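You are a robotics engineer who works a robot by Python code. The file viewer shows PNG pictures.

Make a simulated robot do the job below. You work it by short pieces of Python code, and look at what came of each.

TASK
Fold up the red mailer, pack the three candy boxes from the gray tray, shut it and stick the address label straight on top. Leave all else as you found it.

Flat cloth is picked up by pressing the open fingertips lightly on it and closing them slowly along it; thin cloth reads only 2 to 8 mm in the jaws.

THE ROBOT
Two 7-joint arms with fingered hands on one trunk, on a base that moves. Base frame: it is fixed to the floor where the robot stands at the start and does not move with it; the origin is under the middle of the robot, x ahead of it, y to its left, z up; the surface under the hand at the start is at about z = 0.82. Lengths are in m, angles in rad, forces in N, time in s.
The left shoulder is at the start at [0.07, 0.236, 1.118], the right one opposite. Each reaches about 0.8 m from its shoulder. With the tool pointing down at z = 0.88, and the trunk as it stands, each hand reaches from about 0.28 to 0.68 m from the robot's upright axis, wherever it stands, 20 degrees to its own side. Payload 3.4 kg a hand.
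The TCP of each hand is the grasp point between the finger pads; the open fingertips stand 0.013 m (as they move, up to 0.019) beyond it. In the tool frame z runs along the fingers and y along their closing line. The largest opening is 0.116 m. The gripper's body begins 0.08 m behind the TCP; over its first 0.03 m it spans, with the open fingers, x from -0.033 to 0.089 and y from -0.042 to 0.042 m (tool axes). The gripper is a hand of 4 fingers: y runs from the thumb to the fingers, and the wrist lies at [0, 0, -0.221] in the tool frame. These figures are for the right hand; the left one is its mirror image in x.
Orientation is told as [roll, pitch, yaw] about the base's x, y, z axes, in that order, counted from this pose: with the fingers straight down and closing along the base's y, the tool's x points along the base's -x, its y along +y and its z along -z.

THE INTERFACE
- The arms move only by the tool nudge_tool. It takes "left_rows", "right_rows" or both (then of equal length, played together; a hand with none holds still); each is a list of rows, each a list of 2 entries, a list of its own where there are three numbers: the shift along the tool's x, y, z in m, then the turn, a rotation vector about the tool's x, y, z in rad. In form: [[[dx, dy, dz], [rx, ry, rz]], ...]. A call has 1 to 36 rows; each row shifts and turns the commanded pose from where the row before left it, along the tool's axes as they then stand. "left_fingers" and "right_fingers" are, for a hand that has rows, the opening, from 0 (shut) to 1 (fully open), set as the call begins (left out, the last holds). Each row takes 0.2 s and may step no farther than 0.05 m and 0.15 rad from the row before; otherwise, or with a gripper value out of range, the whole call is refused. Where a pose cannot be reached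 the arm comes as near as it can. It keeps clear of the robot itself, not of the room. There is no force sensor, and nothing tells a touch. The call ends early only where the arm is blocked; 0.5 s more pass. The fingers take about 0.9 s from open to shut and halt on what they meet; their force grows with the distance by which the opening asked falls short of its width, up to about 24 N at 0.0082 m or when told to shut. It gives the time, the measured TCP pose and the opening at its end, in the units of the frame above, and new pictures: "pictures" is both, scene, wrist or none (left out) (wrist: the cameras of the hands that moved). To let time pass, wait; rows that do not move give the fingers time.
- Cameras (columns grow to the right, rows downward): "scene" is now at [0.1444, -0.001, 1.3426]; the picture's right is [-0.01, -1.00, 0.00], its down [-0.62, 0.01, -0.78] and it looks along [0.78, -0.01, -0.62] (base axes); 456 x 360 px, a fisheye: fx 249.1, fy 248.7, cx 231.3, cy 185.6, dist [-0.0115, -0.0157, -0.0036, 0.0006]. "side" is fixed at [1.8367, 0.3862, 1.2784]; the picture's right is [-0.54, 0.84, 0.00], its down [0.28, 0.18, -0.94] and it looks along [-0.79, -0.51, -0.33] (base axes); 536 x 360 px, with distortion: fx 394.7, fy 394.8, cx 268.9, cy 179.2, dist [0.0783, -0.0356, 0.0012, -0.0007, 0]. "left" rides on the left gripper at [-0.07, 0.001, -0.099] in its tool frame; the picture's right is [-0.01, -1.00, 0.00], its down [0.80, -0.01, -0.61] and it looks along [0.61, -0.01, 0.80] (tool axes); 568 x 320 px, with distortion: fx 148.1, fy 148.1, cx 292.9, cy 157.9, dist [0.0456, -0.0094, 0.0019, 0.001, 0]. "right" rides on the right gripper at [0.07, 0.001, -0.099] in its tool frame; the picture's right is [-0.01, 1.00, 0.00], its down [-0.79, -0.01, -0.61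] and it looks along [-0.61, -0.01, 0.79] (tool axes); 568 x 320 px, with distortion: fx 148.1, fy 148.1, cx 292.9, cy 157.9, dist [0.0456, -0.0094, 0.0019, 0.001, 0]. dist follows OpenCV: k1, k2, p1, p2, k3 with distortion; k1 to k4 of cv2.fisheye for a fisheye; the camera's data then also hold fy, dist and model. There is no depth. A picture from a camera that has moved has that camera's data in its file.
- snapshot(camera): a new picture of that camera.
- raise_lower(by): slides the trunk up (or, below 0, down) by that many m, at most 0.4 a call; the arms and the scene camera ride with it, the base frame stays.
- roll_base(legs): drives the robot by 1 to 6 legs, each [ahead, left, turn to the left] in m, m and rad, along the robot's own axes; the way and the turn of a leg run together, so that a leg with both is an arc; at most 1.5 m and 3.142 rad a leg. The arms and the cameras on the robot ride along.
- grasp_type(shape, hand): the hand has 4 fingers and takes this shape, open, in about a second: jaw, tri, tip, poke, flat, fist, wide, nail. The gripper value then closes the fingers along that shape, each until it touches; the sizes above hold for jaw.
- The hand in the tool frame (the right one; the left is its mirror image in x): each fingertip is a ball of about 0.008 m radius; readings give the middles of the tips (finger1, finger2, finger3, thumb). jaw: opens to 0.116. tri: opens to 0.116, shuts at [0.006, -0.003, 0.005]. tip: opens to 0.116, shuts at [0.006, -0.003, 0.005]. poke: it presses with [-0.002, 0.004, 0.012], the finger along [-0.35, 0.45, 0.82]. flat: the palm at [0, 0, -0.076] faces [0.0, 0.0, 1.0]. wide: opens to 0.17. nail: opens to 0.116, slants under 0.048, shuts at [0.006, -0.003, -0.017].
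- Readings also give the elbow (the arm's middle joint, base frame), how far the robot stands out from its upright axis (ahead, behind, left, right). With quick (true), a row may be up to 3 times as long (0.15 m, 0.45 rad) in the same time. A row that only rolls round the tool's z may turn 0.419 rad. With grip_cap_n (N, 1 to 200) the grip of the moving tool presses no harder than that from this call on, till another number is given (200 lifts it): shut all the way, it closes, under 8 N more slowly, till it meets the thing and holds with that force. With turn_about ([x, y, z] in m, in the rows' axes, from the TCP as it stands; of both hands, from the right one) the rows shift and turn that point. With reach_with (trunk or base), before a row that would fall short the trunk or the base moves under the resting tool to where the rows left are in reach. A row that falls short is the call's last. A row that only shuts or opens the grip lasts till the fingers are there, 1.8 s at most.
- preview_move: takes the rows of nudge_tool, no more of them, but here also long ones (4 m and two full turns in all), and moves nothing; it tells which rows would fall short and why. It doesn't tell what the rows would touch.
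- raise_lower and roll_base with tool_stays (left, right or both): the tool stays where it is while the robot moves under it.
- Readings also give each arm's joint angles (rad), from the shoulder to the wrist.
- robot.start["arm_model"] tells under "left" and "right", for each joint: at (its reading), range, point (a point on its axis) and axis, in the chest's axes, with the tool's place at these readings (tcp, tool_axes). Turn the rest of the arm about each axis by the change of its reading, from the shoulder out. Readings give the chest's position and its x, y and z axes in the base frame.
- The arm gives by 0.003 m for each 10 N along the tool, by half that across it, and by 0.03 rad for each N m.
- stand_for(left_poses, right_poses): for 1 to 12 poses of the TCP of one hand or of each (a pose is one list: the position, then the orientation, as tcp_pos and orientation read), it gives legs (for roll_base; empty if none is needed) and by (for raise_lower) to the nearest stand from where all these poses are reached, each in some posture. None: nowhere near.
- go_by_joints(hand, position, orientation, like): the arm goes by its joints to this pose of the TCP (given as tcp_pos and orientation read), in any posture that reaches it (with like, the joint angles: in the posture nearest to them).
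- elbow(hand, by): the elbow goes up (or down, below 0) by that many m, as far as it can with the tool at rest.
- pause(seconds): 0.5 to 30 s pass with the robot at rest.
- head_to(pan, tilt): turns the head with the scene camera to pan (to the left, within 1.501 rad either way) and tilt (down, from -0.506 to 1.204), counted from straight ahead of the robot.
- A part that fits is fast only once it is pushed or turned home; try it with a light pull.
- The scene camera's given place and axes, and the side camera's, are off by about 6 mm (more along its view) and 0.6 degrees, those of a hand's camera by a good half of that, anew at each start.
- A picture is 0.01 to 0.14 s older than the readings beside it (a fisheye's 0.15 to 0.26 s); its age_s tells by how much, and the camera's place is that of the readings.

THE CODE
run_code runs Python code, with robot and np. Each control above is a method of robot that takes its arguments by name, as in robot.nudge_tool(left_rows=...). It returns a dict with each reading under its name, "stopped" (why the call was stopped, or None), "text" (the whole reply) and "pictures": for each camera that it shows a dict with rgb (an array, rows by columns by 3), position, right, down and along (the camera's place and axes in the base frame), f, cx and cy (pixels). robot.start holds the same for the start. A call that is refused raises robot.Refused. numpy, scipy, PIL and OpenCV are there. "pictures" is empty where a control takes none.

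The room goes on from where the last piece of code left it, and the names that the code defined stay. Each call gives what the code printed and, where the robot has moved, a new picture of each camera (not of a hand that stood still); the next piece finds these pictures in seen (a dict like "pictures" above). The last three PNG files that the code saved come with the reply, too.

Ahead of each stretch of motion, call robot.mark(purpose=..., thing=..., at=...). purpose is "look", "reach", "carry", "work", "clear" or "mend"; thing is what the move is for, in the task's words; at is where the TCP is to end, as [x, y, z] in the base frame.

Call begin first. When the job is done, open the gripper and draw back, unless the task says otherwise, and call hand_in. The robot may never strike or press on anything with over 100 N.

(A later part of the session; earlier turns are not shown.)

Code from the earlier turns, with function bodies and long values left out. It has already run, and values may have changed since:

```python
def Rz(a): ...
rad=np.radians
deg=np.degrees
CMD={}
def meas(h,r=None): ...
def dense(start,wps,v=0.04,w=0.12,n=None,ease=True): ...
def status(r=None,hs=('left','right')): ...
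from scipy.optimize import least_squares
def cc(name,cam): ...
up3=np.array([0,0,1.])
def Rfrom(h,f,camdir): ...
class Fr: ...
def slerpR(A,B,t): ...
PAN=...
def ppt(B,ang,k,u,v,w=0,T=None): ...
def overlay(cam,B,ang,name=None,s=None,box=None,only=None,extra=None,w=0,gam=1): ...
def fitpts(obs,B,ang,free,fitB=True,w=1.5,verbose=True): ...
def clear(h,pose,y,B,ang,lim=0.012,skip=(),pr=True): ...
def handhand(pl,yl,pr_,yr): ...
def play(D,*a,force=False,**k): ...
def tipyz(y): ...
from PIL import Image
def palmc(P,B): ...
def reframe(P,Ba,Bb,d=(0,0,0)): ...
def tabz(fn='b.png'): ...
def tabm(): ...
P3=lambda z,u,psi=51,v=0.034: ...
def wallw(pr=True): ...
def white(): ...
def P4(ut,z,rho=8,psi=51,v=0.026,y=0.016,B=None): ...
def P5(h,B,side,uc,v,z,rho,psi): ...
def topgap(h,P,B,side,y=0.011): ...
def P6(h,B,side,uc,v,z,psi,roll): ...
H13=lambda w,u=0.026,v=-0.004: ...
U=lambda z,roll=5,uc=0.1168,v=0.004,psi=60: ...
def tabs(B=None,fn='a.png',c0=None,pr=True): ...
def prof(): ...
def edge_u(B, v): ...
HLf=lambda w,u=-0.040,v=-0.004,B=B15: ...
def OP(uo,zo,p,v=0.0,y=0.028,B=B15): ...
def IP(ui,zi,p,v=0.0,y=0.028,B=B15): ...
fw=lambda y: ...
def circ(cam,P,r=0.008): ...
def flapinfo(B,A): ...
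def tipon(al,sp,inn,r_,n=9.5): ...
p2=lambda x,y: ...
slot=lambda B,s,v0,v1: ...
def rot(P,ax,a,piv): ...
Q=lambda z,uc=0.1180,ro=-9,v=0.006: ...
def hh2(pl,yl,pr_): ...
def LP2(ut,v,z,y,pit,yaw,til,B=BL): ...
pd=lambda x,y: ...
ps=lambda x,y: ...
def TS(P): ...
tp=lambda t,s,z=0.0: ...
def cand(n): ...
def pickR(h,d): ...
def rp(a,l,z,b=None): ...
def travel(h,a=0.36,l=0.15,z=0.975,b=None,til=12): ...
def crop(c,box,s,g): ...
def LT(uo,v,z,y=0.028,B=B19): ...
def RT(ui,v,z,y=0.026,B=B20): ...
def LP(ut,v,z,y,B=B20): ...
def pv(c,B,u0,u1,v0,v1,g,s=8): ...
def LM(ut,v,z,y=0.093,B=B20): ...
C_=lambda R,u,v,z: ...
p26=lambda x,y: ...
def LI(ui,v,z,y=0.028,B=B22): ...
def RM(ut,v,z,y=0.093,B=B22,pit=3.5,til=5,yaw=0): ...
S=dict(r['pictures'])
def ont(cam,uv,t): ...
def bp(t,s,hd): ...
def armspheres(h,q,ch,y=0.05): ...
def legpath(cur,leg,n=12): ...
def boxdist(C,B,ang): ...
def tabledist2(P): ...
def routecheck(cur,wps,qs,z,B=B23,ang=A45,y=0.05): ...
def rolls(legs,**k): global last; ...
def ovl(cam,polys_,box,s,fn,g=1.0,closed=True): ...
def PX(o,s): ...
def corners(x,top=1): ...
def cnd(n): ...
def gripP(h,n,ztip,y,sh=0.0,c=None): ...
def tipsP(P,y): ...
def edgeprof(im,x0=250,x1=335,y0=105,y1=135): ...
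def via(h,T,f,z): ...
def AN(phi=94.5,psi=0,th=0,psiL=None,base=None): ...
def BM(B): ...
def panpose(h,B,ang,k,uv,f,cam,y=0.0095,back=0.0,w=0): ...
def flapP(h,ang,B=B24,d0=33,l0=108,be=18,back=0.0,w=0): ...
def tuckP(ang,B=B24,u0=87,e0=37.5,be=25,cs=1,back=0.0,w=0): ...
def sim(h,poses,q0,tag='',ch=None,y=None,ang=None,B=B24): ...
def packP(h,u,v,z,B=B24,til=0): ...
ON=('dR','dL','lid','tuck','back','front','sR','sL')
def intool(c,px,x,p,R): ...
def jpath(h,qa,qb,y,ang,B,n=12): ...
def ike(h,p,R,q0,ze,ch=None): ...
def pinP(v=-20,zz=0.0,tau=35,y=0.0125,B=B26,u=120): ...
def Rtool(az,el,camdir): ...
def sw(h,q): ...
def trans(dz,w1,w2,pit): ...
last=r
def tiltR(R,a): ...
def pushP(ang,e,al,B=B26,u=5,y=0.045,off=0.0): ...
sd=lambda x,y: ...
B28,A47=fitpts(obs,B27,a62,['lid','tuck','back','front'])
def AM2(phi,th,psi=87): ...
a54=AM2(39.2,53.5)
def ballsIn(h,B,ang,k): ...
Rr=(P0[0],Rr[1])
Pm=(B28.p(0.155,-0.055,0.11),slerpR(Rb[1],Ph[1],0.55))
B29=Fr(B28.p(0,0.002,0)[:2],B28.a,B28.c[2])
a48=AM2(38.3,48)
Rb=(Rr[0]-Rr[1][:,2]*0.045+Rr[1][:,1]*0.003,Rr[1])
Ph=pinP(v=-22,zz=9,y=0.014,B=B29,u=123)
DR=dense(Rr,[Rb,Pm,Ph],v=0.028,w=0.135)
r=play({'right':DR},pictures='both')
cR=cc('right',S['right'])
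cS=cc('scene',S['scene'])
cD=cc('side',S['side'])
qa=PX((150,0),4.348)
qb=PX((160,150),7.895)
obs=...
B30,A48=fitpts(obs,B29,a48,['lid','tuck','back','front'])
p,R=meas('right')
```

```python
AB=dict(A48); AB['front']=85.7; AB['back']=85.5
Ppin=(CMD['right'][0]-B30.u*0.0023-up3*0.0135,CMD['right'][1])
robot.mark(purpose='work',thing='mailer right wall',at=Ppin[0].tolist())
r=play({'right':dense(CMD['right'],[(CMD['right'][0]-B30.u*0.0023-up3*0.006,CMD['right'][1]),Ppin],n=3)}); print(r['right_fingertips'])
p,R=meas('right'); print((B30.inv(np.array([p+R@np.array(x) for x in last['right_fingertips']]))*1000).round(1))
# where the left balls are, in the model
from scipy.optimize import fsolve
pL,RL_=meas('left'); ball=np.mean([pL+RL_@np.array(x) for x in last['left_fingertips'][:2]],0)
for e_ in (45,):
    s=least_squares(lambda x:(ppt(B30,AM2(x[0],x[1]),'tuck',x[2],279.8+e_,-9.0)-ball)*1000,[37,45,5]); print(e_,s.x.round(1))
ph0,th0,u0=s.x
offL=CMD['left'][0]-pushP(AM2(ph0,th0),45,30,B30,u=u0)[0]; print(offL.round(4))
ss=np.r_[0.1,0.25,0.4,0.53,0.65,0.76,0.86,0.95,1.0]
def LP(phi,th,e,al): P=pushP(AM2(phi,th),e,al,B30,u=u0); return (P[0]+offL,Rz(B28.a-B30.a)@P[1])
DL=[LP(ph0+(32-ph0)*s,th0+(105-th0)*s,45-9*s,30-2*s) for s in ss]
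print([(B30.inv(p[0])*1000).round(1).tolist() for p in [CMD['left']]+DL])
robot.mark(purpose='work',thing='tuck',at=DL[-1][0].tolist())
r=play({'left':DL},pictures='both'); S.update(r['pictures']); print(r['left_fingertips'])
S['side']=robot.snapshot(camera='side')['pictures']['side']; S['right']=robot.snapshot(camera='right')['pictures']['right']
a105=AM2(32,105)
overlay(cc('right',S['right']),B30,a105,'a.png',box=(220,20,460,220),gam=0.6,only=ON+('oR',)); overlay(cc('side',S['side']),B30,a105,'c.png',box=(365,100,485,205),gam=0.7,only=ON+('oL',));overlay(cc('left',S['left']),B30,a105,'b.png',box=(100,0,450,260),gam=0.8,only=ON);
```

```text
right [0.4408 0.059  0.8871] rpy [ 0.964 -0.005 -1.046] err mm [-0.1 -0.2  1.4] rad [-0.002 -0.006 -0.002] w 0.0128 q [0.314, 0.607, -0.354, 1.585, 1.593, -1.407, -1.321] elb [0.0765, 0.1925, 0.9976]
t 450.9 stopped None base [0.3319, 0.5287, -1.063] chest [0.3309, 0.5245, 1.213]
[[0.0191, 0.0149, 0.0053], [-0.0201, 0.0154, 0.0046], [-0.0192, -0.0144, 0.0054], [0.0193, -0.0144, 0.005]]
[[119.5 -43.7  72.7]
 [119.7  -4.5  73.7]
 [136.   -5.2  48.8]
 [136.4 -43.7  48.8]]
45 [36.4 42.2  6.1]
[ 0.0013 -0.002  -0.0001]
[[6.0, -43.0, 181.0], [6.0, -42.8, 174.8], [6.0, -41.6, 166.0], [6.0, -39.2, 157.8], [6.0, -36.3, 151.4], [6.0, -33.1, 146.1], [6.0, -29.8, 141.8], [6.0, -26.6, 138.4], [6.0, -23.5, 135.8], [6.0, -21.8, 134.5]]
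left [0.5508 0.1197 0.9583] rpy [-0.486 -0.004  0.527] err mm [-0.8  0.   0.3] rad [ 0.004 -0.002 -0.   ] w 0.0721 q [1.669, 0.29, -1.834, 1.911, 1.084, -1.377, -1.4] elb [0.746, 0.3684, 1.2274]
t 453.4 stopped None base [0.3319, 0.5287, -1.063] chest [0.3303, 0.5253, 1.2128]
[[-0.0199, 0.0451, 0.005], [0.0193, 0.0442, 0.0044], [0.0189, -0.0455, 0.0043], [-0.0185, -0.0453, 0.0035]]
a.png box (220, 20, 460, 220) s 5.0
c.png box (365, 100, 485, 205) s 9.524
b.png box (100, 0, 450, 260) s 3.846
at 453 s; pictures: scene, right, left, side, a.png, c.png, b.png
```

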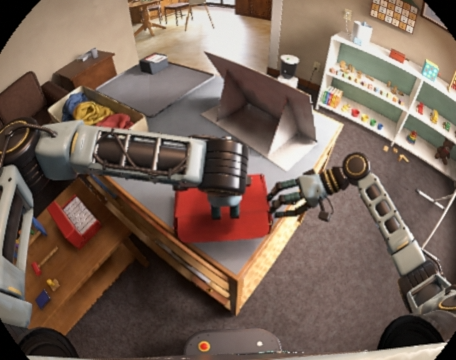

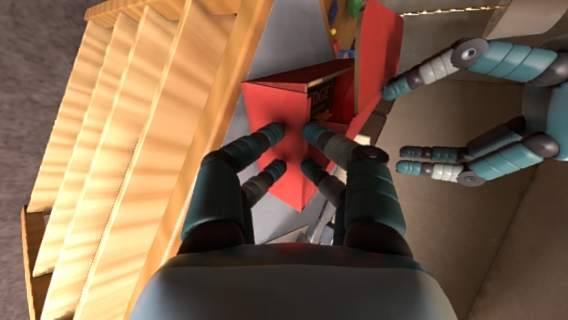

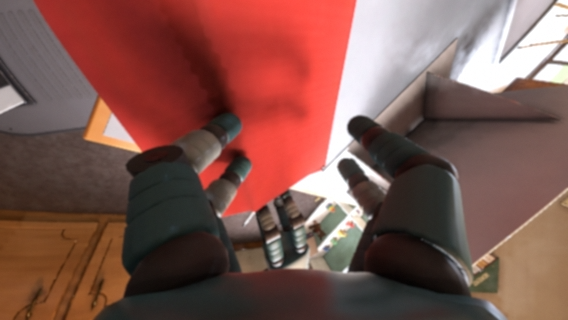

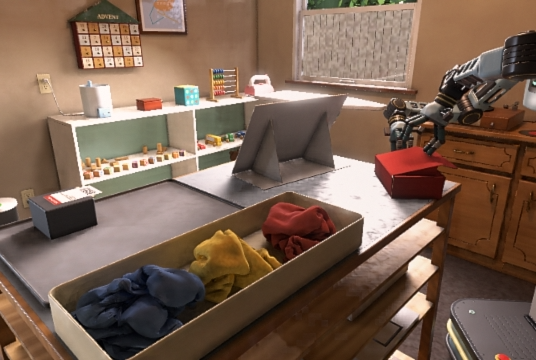

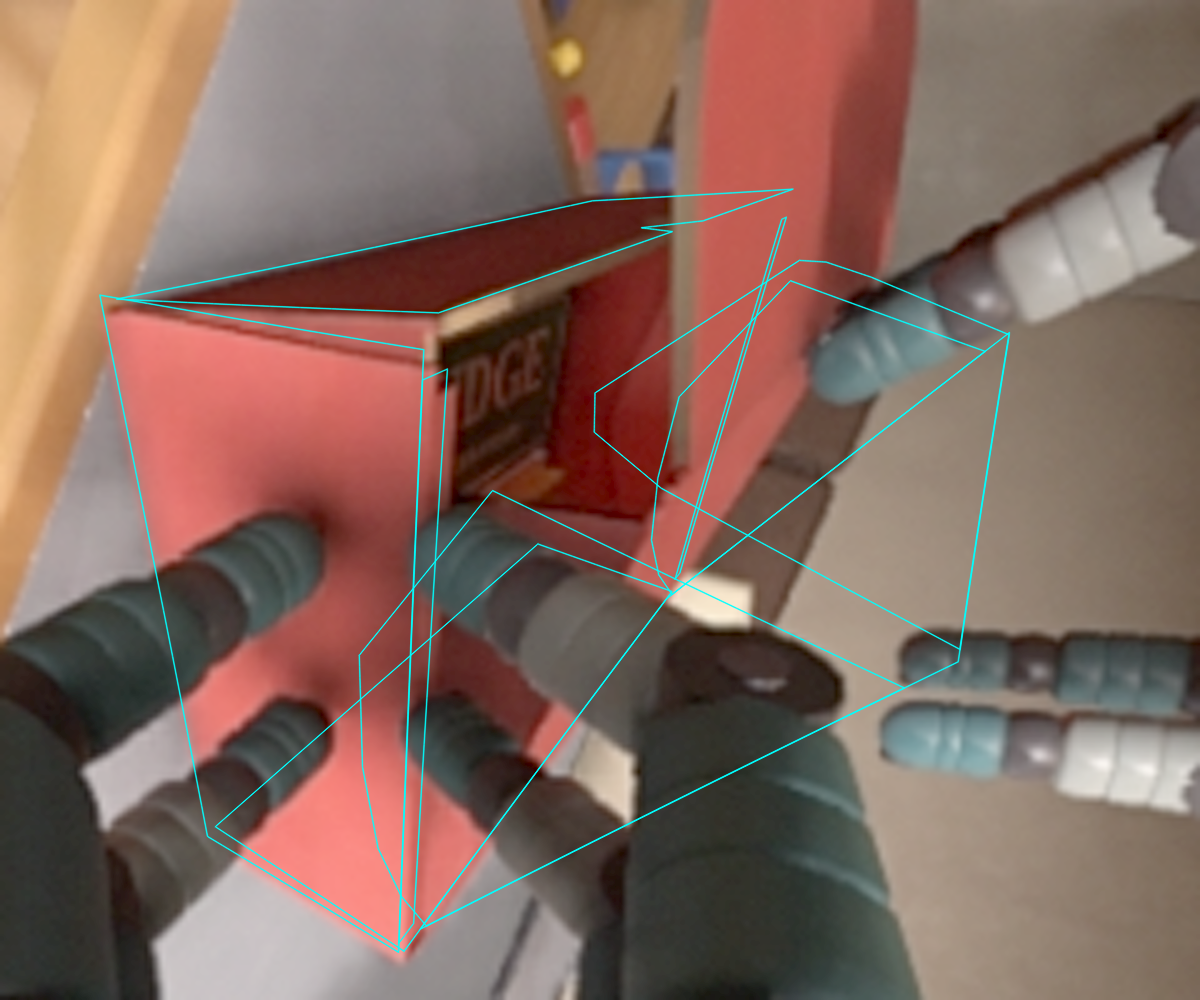

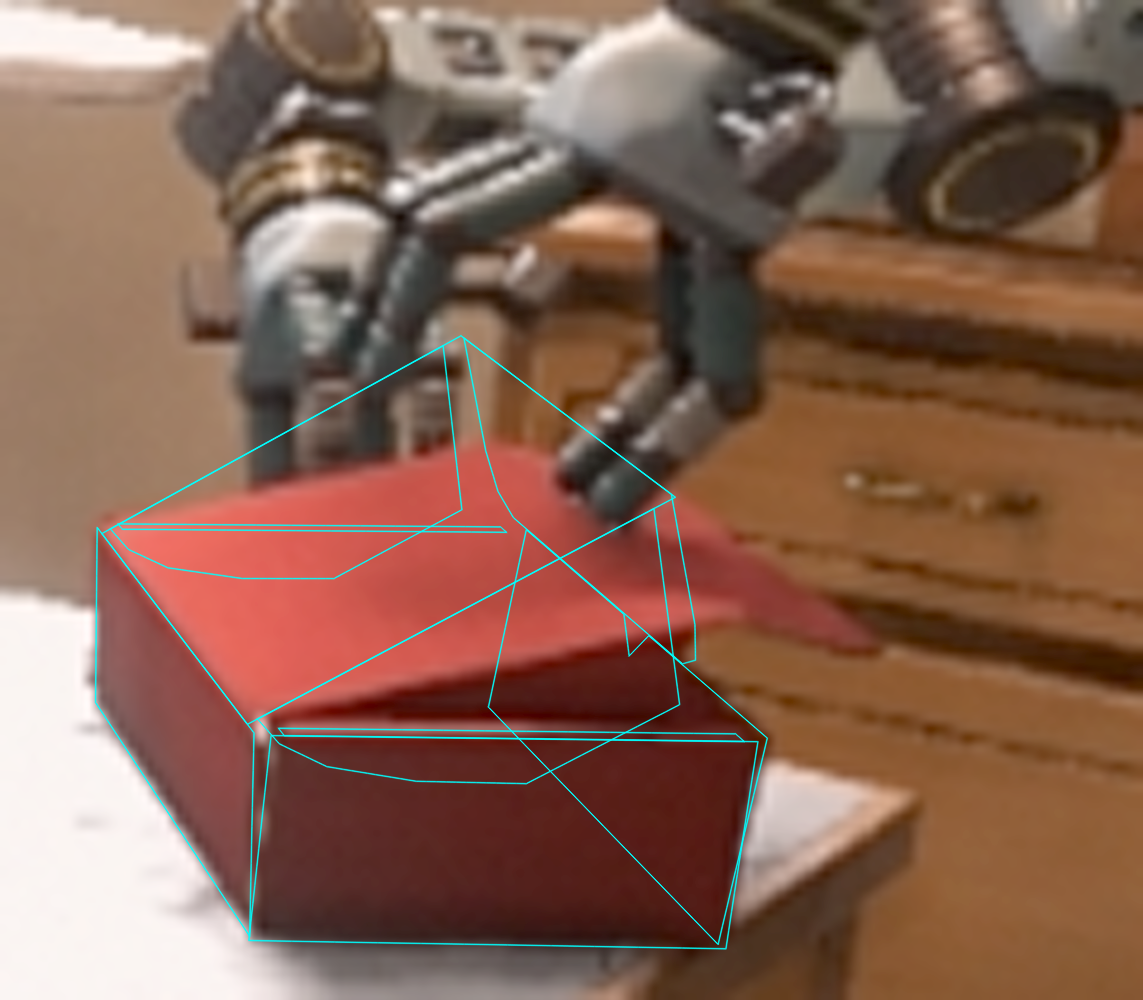

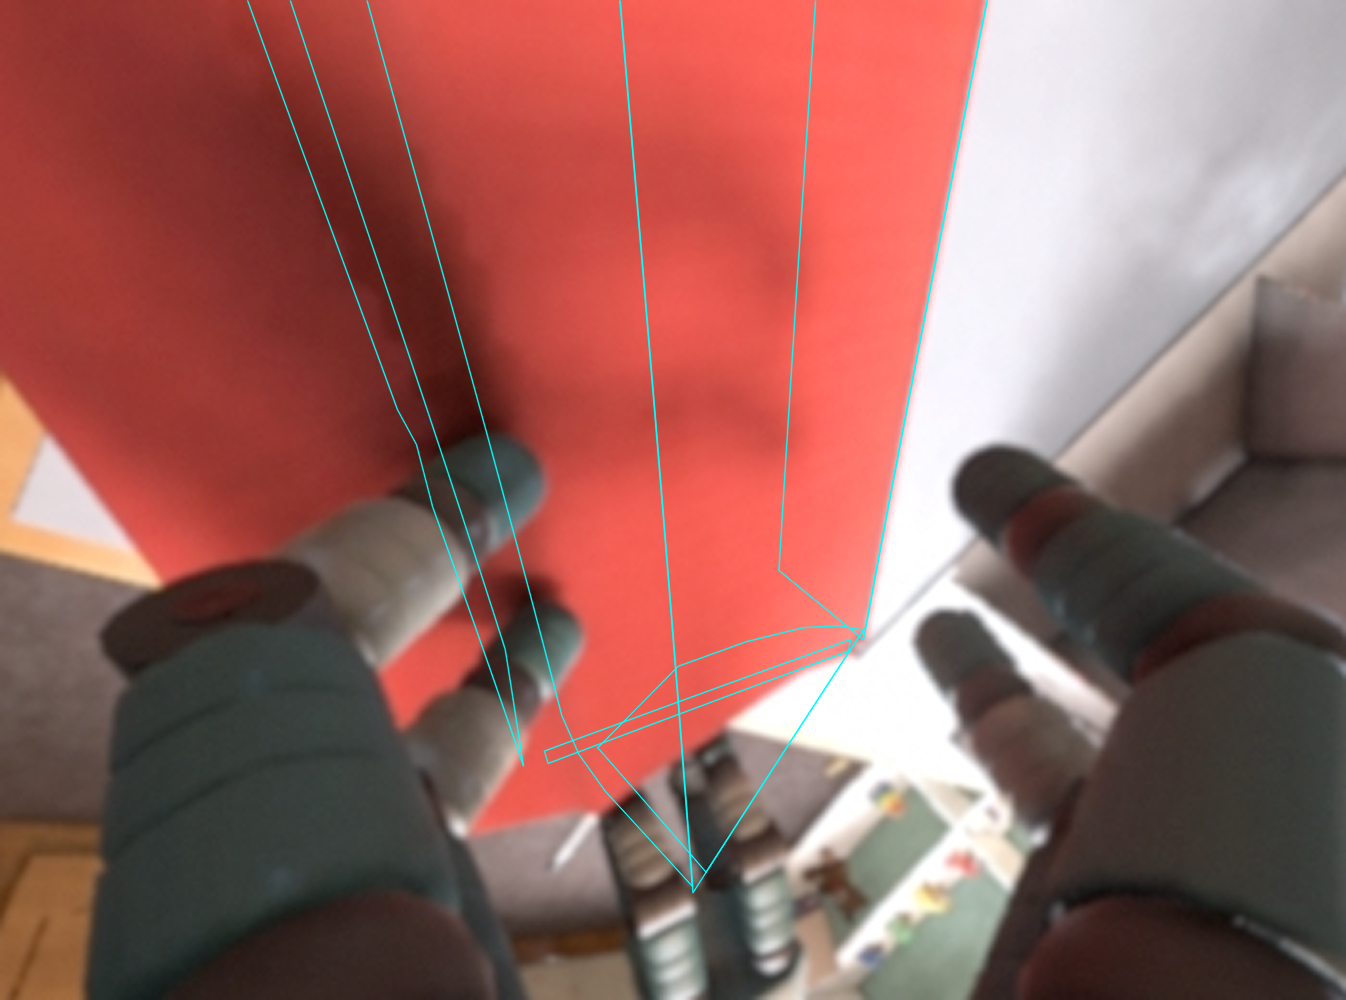

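```python
P0=CMD['left']; Pd=(P0[0]-B30.v*0.004-up3*0.029,P0[1])
robot.mark(purpose='mend',thing='lid',at=Pd[0].tolist())
r=play({'left':dense(P0,[(P0[0]-B30.v*0.003-up3*0.015,P0[1]),Pd],n=4)},pictures='wrist')
S['side']=robot.snapshot(camera='side')['pictures']['side']; S['right']=robot.snapshot(camera='right')['pictures']['right']
a_=AM2(2,15)
overlay(cc('right',S['right']),B30,a_,'a.png',box=(220,0,460,220),gam=0.6,only=ON+('oR',)); overlay(cc('side',S['side']),B30,a_,'b.png',box=(365,100,485,205),gam=0.7,only=ON+('oL',))
Pu=(P0[0]+B30.v*0.010+up3*0.040,P0[1])
r=play({'left':dense(Pd,[P0,Pu],n=6)},pictures='both'); S.update(r['pictures'])
S['side']=robot.snapshot(camera='side')['pictures']['side']; S['right']=robot.snapshot(camera='right')['pictures']['right']
overlay(cc('side',S['side']),B30,AM2(30,22),'c.png',box=(365,100,485,205),gam=0.7,only=ON+('oL',));
```

```text
left [0.5487 0.1227 0.9304] rpy [-0.485 -0.001  0.528] err mm [-0.9 -0.5  1.4] rad [0.004 0.001 0.001] w 0.0719 q [1.618, 0.276, -1.878, 1.901, 1.019, -1.351, -1.365] elb [0.744, 0.365, 1.2133]
t 454.8 stopped None base [0.3319, 0.5287, -1.063] chest [0.3303, 0.5255, 1.2129]
a.png box (220, 0, 460, 220) s 4.545
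b.png box (365, 100, 485, 205) s 9.524
left [0.5553 0.1095 0.9976] rpy [-0.49  -0.006  0.527] err mm [-1.3 -1.5 -0.4] rad [ 0.002 -0.006 -0.   ] w 0.0725 q [1.717, 0.304, -1.761, 1.894, 1.162, -1.424, -1.47] elb [0.7492, 0.3711, 1.2442]
t 457.1 stopped None base [0.3319, 0.5287, -1.063] chest [0.3307, 0.5249, 1.2128]
c.png box (365, 100, 485, 205) s 9.524
at 457 s; pictures: scene, left, side, a.png, b.png, c.png
```

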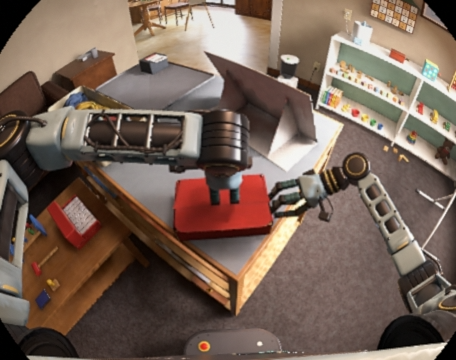

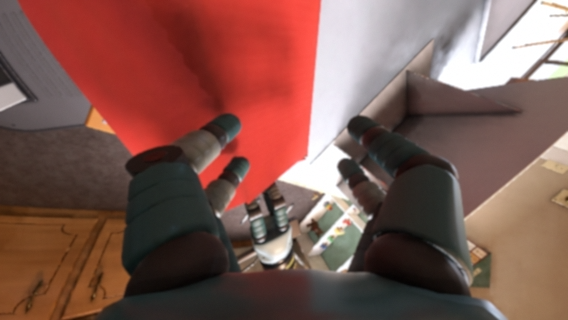

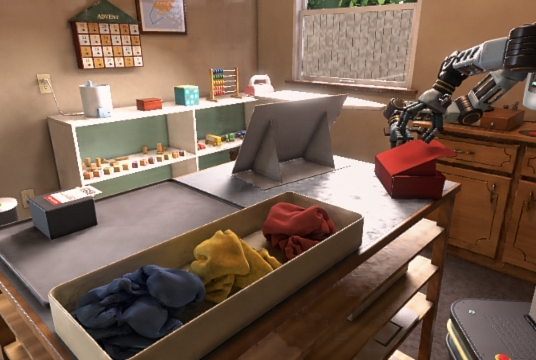

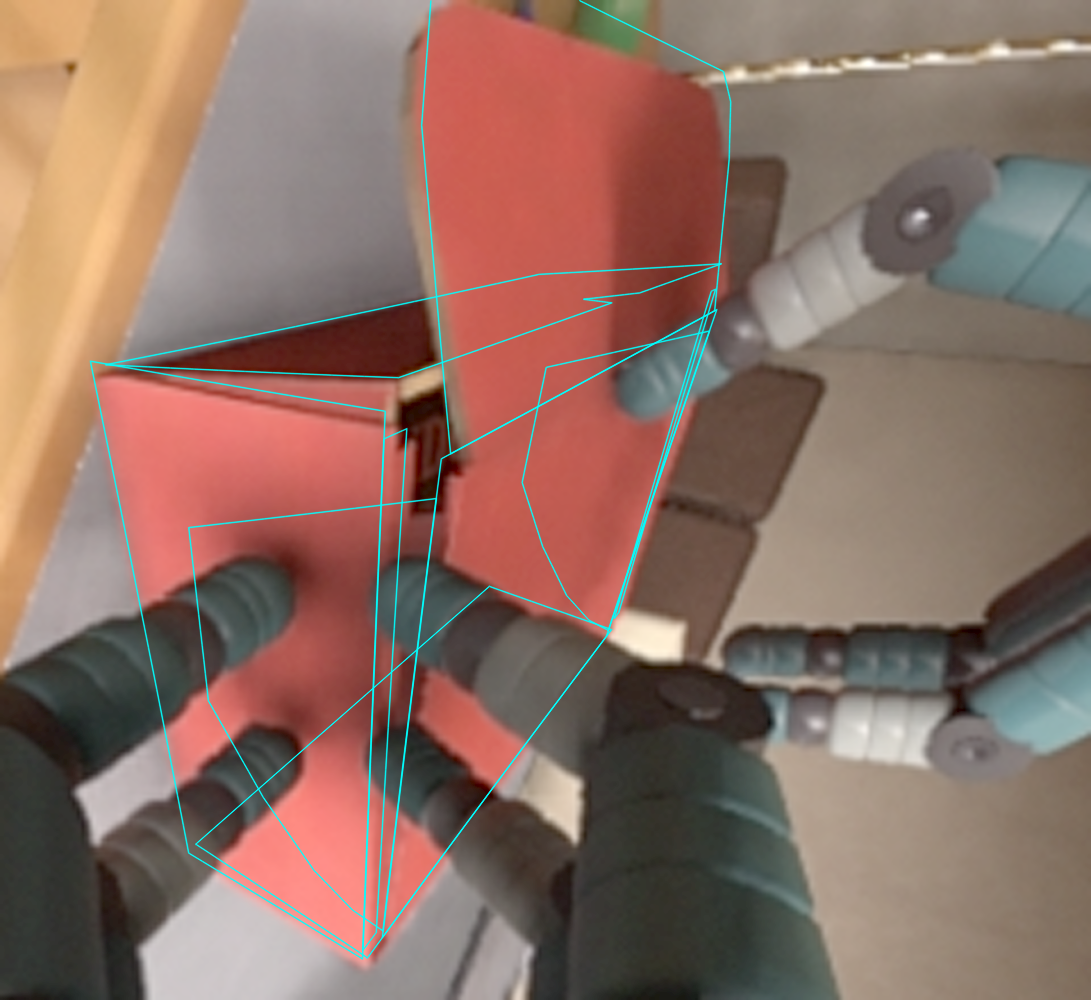

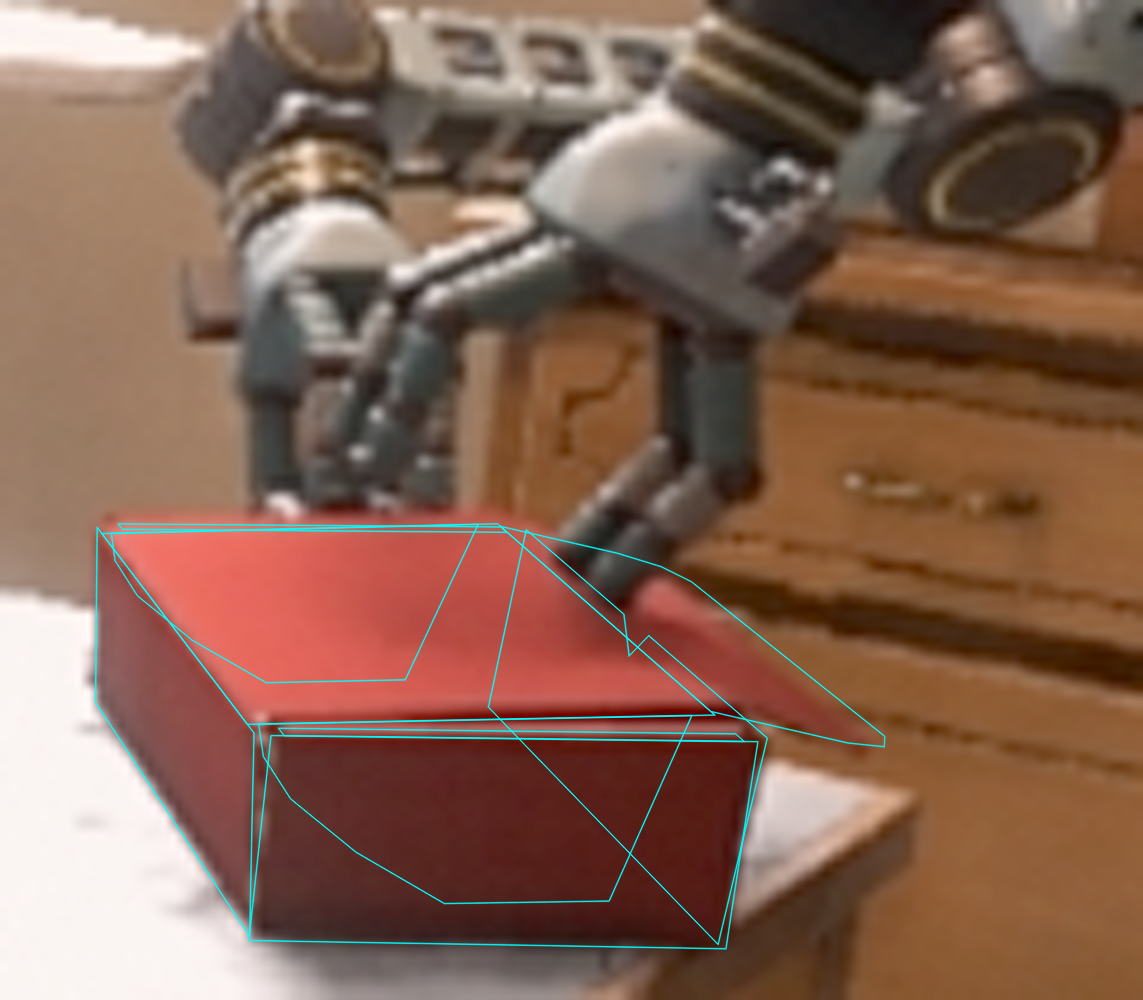

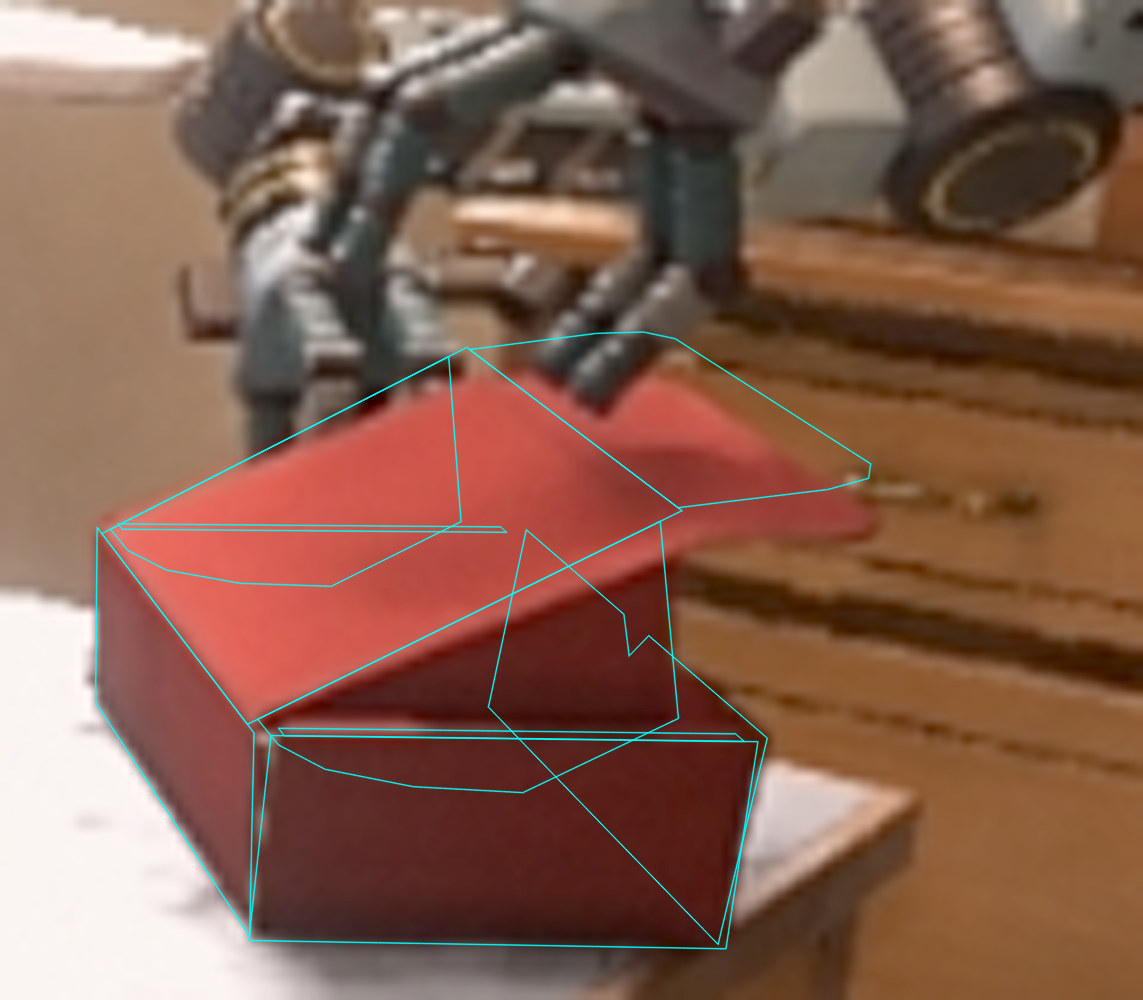

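```python
a24=AM2(24,20)
overlay(cc('right',S['right']),B30,a24,'a.png',box=(220,0,460,220),gam=0.6,only=ON+('oR',)); overlay(cc('side',S['side']),B30,a24,'c.png',box=(365,100,485,205),gam=0.7,only=ON+('oL',));overlay(cc('left',S['left']),B30,a24,'b.png',box=(0,0,350,260),gam=0.8,only=ON);
```

```text
a.png box (220, 0, 460, 220) s 4.545
c.png box (365, 100, 485, 205) s 9.524
b.png box (0, 0, 350, 260) s 3.846
at 457 s; pictures: a.png, c.png, b.png
```

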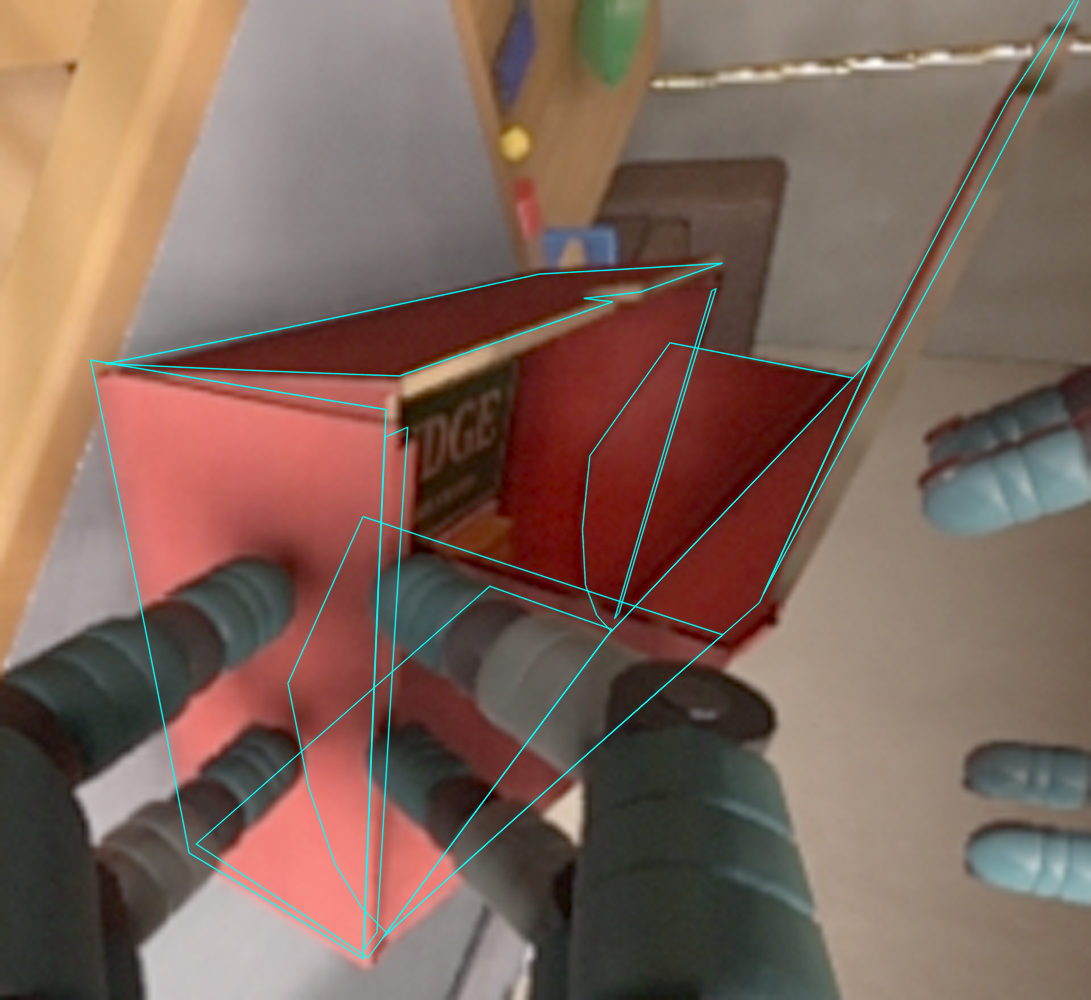

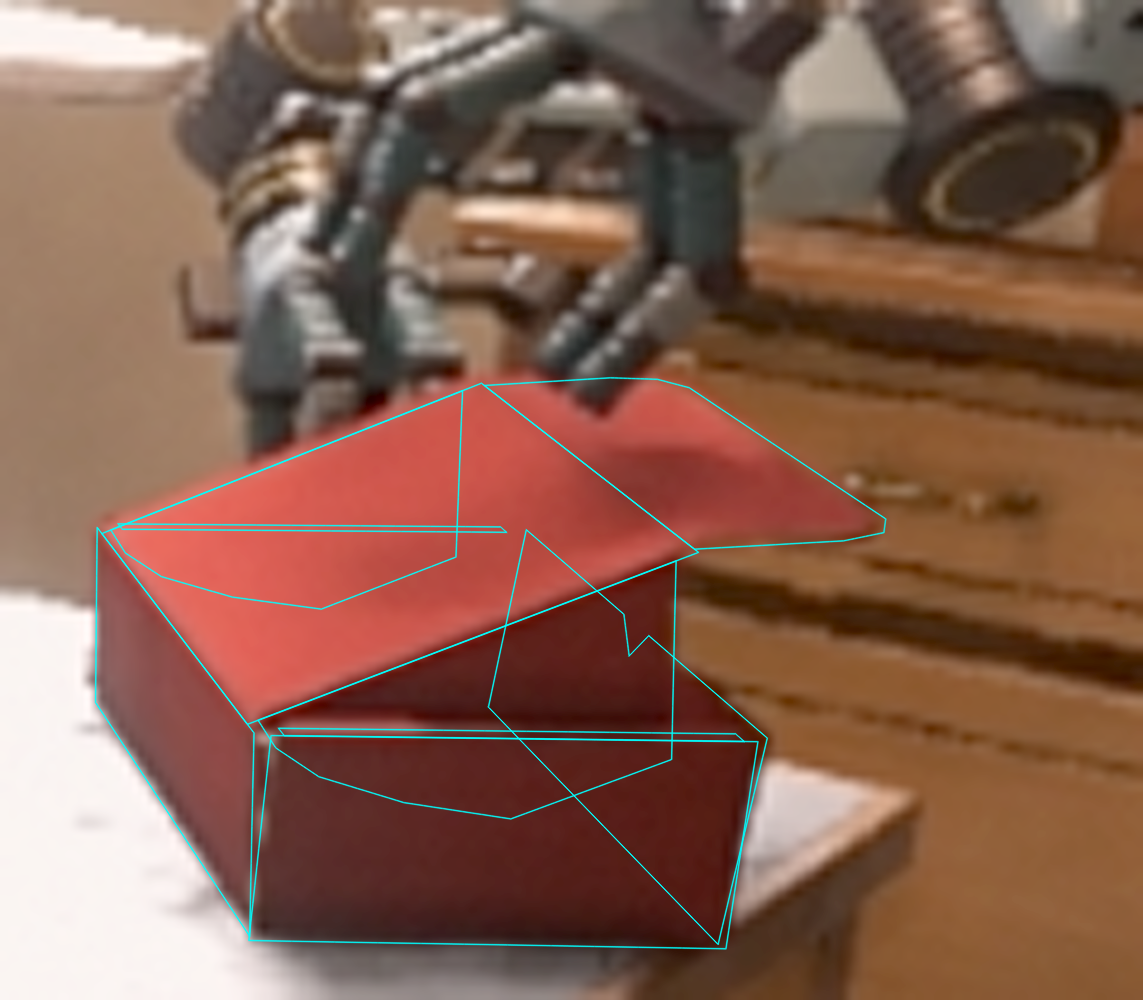

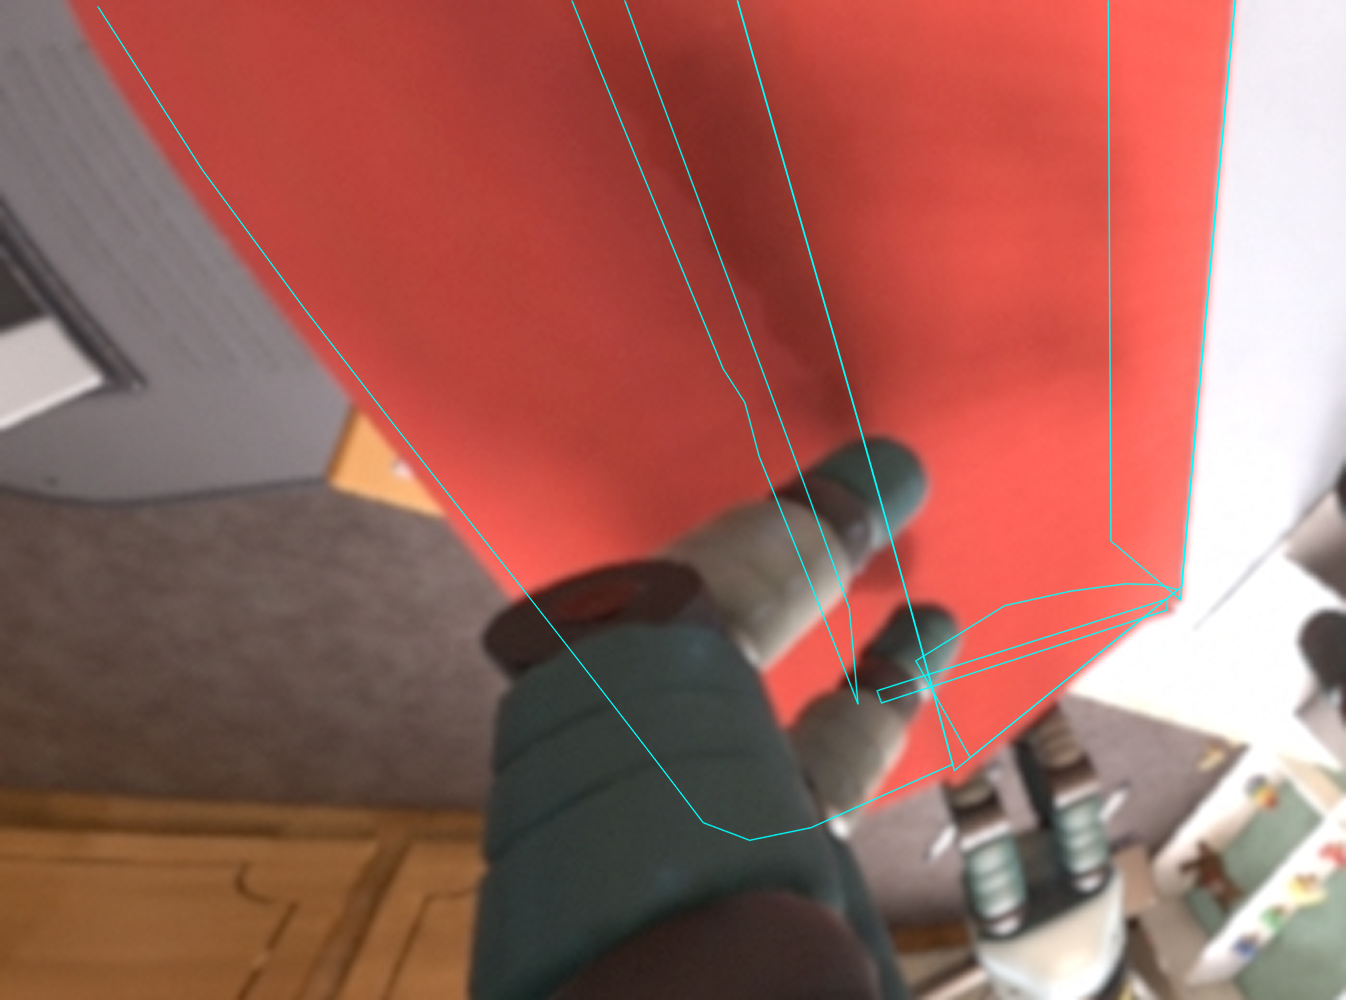

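```python
def edgeP(phi,th,off=0.0,al=2,u=30,y=0.045,B=B30,up=11.5):
    E=ppt(B,AM2(phi,th),'tuck',u,343,-1.0); a=rad(al); ln=rad(13-al)
    n=-B.v*np.cos(ln)+up3*np.sin(ln); lk=B.v*np.sin(ln)+up3*np.cos(ln)
    ball=E+n*(0.0083+off/1000)-lk*up/1000
    f=-up3*np.cos(a)+B.v*np.sin(a); fr=-B.v*np.cos(a)-up3*np.sin(a)
    return (ball+fr*y-f*tipyz(y),Rfrom('left',f,-B.u))
a24=AM2(24.5,21)
Pe=edgeP(24.5,21,off=6); P0=CMD['left']; print(B30.inv(Pe[0]).round(3),B30.inv(P0[0]).round(3))
DL=dense(P0,[(B30.p(0.016,-0.085,0.180),slerpR(P0[1],Pe[1],0.35)),(B30.p(0.027,-0.16,0.172),slerpR(P0[1],Pe[1],0.85)),(Pe[0]+up3*0.025-B30.v*0.008,Pe[1]),Pe],v=0.03)
qq=sim('left',DL,np.array(last['left_joint angles']),'pre',B=B30); print(len(DL),[min(list(clear('left',p,0.045,B30,a24,0.04,pr=False).values())+[40]) for p in DL],handhand(Pe,0.045,CMD['right'],0.014))
def gam(th): return deg(np.arctan2(63.2*np.sin(rad(th)),140.2+63.2*np.cos(rad(th))))
ths=np.r_[21,30,42,54,66,77,87,96,104,109]; lams=np.interp(ths,[21,109],[24.5-gam(21),11.0])
DP=[edgeP(l+gam(t),t) for l,t in zip(lams,ths)]
qq=sim('left',DP,qq,'push',B=B30); print([(B30.inv(p[0])*1000).round(0).tolist() for p in DP],(lams+gam(ths)).round(1)); clear('left',DP[-1],0.045,B30,AM2(11+gam(109),109),0.02)
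robot.mark(purpose='reach',thing='tuck',at=Pe[0].tolist())
r=play({'left':DL},pictures='both'); S.update(r['pictures'])
S['side']=robot.snapshot(camera='side')['pictures']['side']
overlay(cc('side',S['side']),B30,a24,'c.png',box=(365,100,505,205),gam=0.7,only=ON+('oL',));overlay(cc('left',S['left']),B30,a24,'b.png',box=(200,0,568,260),gam=0.8,only=ON);
```

```text
[ 0.03  -0.175  0.124] [ 0.006 -0.012  0.174]
pre left q [ 1.57  0.23 -1.7   2.02  1.48 -1.46 -1.33] maxstep 0.08 worst 0.0000 elb [-0.27 -0.14  0.38] wr [ 0.03 -0.18  0.35] card 0.355
8 [17.3, 20.5, 25.1, 40, 39.4, 27.8, 14.8, 4.6] (0.104, 'distb-', 'distc+')
push left q [ 1.51  0.22 -1.76  1.79  1.44 -1.39 -1.54] maxstep 0.03 worst 0.0000 elb [-0.27 -0.14  0.37] wr [ 0.03 -0.12  0.31] card 0.300
[[30.0, -169.0, 123.0], [30.0, -167.0, 120.0], [30.0, -163.0, 115.0], [30.0, -157.0, 110.0], [30.0, -149.0, 105.0], [30.0, -141.0, 100.0], [30.0, -132.0, 95.0], [30.0, -124.0, 92.0], [30.0, -116.0, 88.0], [30.0, -111.0, 86.0]] [24.5 26.5 29.1 31.5 33.6 35.3 36.5 37.2 37.5 37.5]
   left front: tipb- 10, tipc- 10, distb- 16, distc- 16 | lid: proxb- 16, proxc- 16, distc- 18, distb- 18 | tuck: distc- -1, distb- -1, tipc- 5, tipb- 5
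left [0.4537 0.2411 0.9466] rpy [-0.036 -0.002  0.518] err mm [-0.4  0.5 -1.3] rad [ 0.    -0.002 -0.005] w 0.0725 q [1.567, 0.222, -1.712, 2.025, 1.47, -1.456, -1.314] elb [0.7315, 0.3564, 1.2056]
t 459.3 stopped None base [0.3319, 0.5287, -1.063] chest [0.3313, 0.5251, 1.2136]
c.png box (365, 100, 505, 205) s 9.524
b.png box (200, 0, 568, 260) s 3.846
at 459 s; pictures: scene, left, side, c.png, b.png
```

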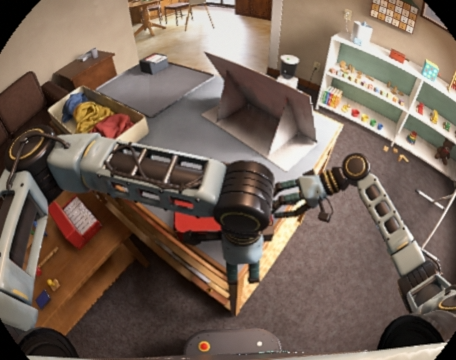

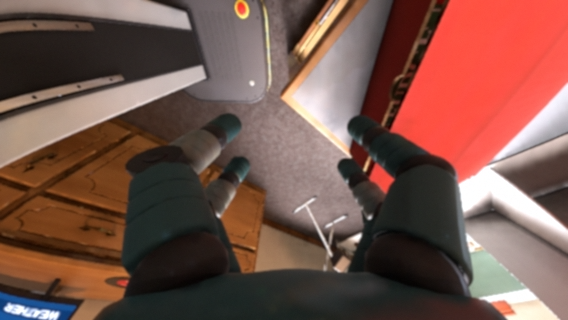

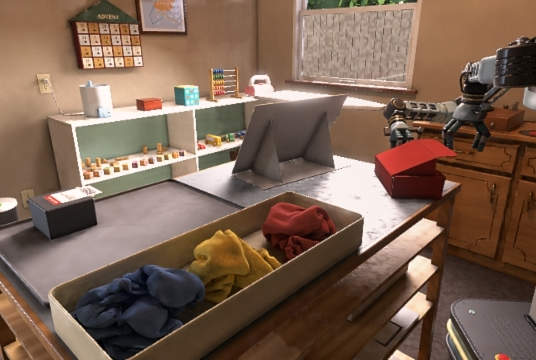

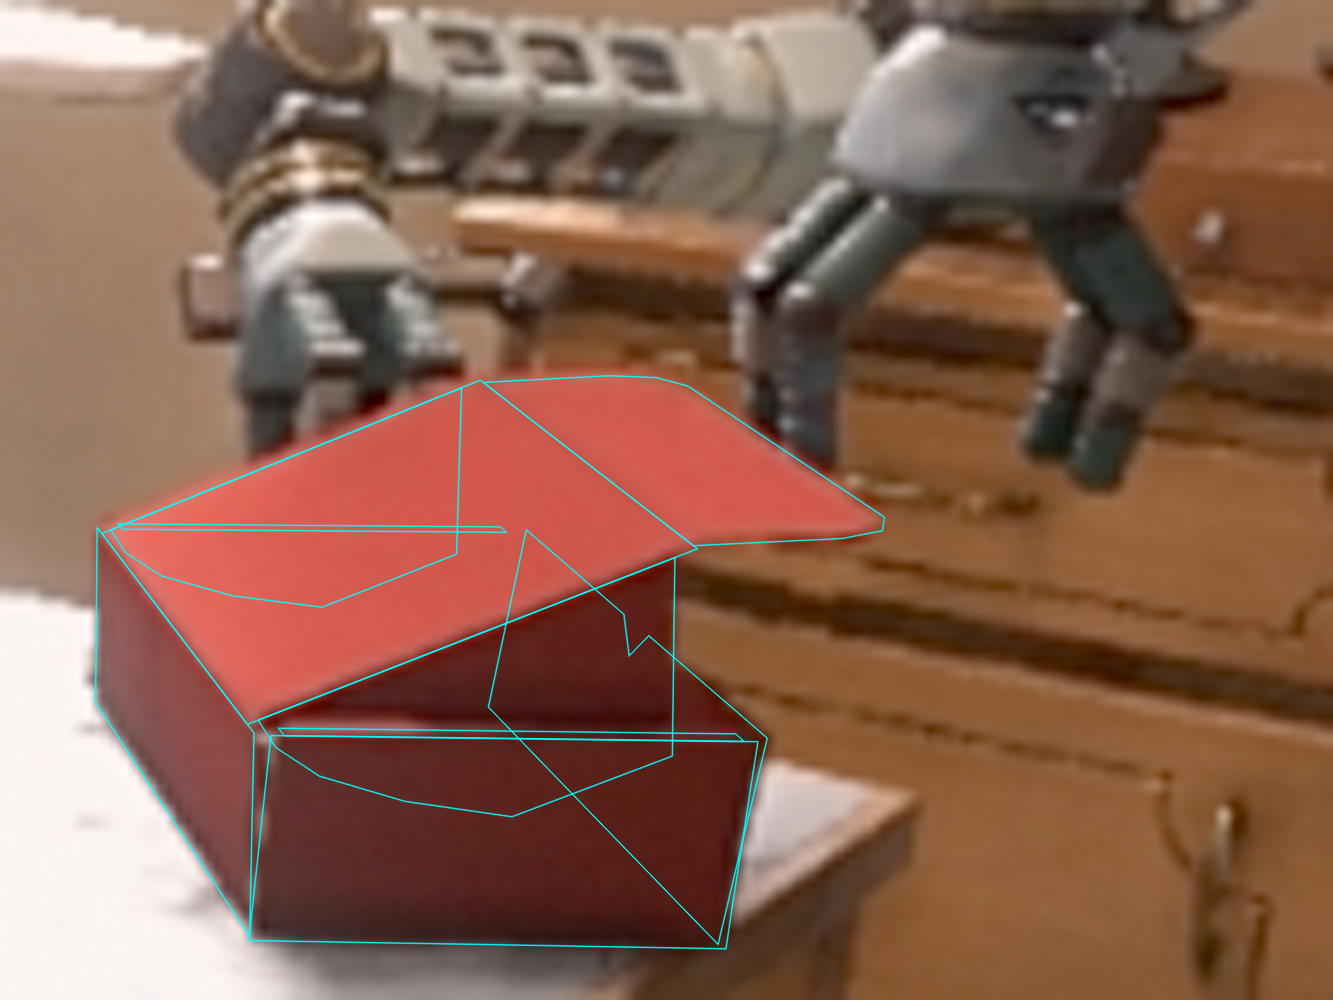

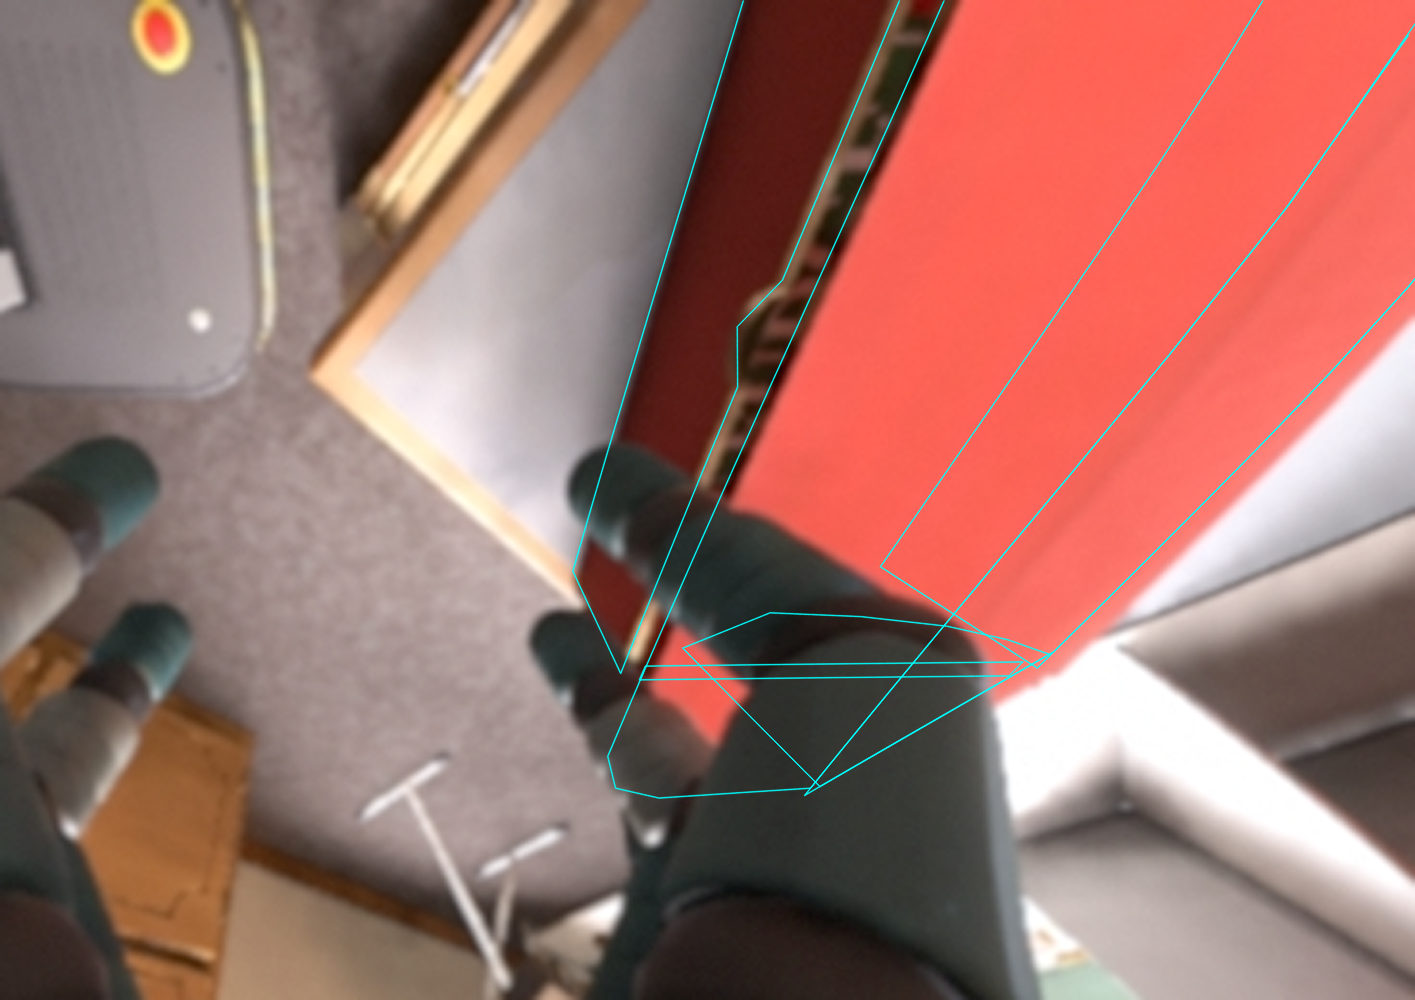

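```python
robot.mark(purpose='work',thing='tuck',at=DP[-1][0].tolist())
r=play({'left':DP[:6]},pictures='both'); S.update(r['pictures']); print(r['left_fingertips'])
S['side']=robot.snapshot(camera='side')['pictures']['side']; S['right']=robot.snapshot(camera='right')['pictures']['right']
a_=AM2(35.3,77)
overlay(cc('side',S['side']),B30,a_,'c.png',box=(365,100,505,205),gam=0.7,only=ON+('oL',));overlay(cc('right',S['right']),B30,a_,'a.png',box=(220,0,460,220),gam=0.6,only=ON+('oR',));
```

```text
left [0.4702 0.2106 0.9229] rpy [-0.036 -0.001  0.52 ] err mm [-1.  -0.4 -0.5] rad [-0.    -0.001 -0.003] w 0.0733 q [1.529, 0.23, -1.749, 1.915, 1.429, -1.414, -1.424] elb [0.7316, 0.3594, 1.1908]
t 461.2 stopped None base [0.3319, 0.5287, -1.063] chest [0.3306, 0.5257, 1.213]
[[-0.0183, 0.0451, 0.0049], [0.0187, 0.0449, 0.0047], [0.0189, -0.0413, 0.0054], [-0.0184, -0.0451, 0.0055]]
c.png box (365, 100, 505, 205) s 9.524
a.png box (220, 0, 460, 220) s 4.545
at 461 s; pictures: scene, left, side, c.png, a.png
```

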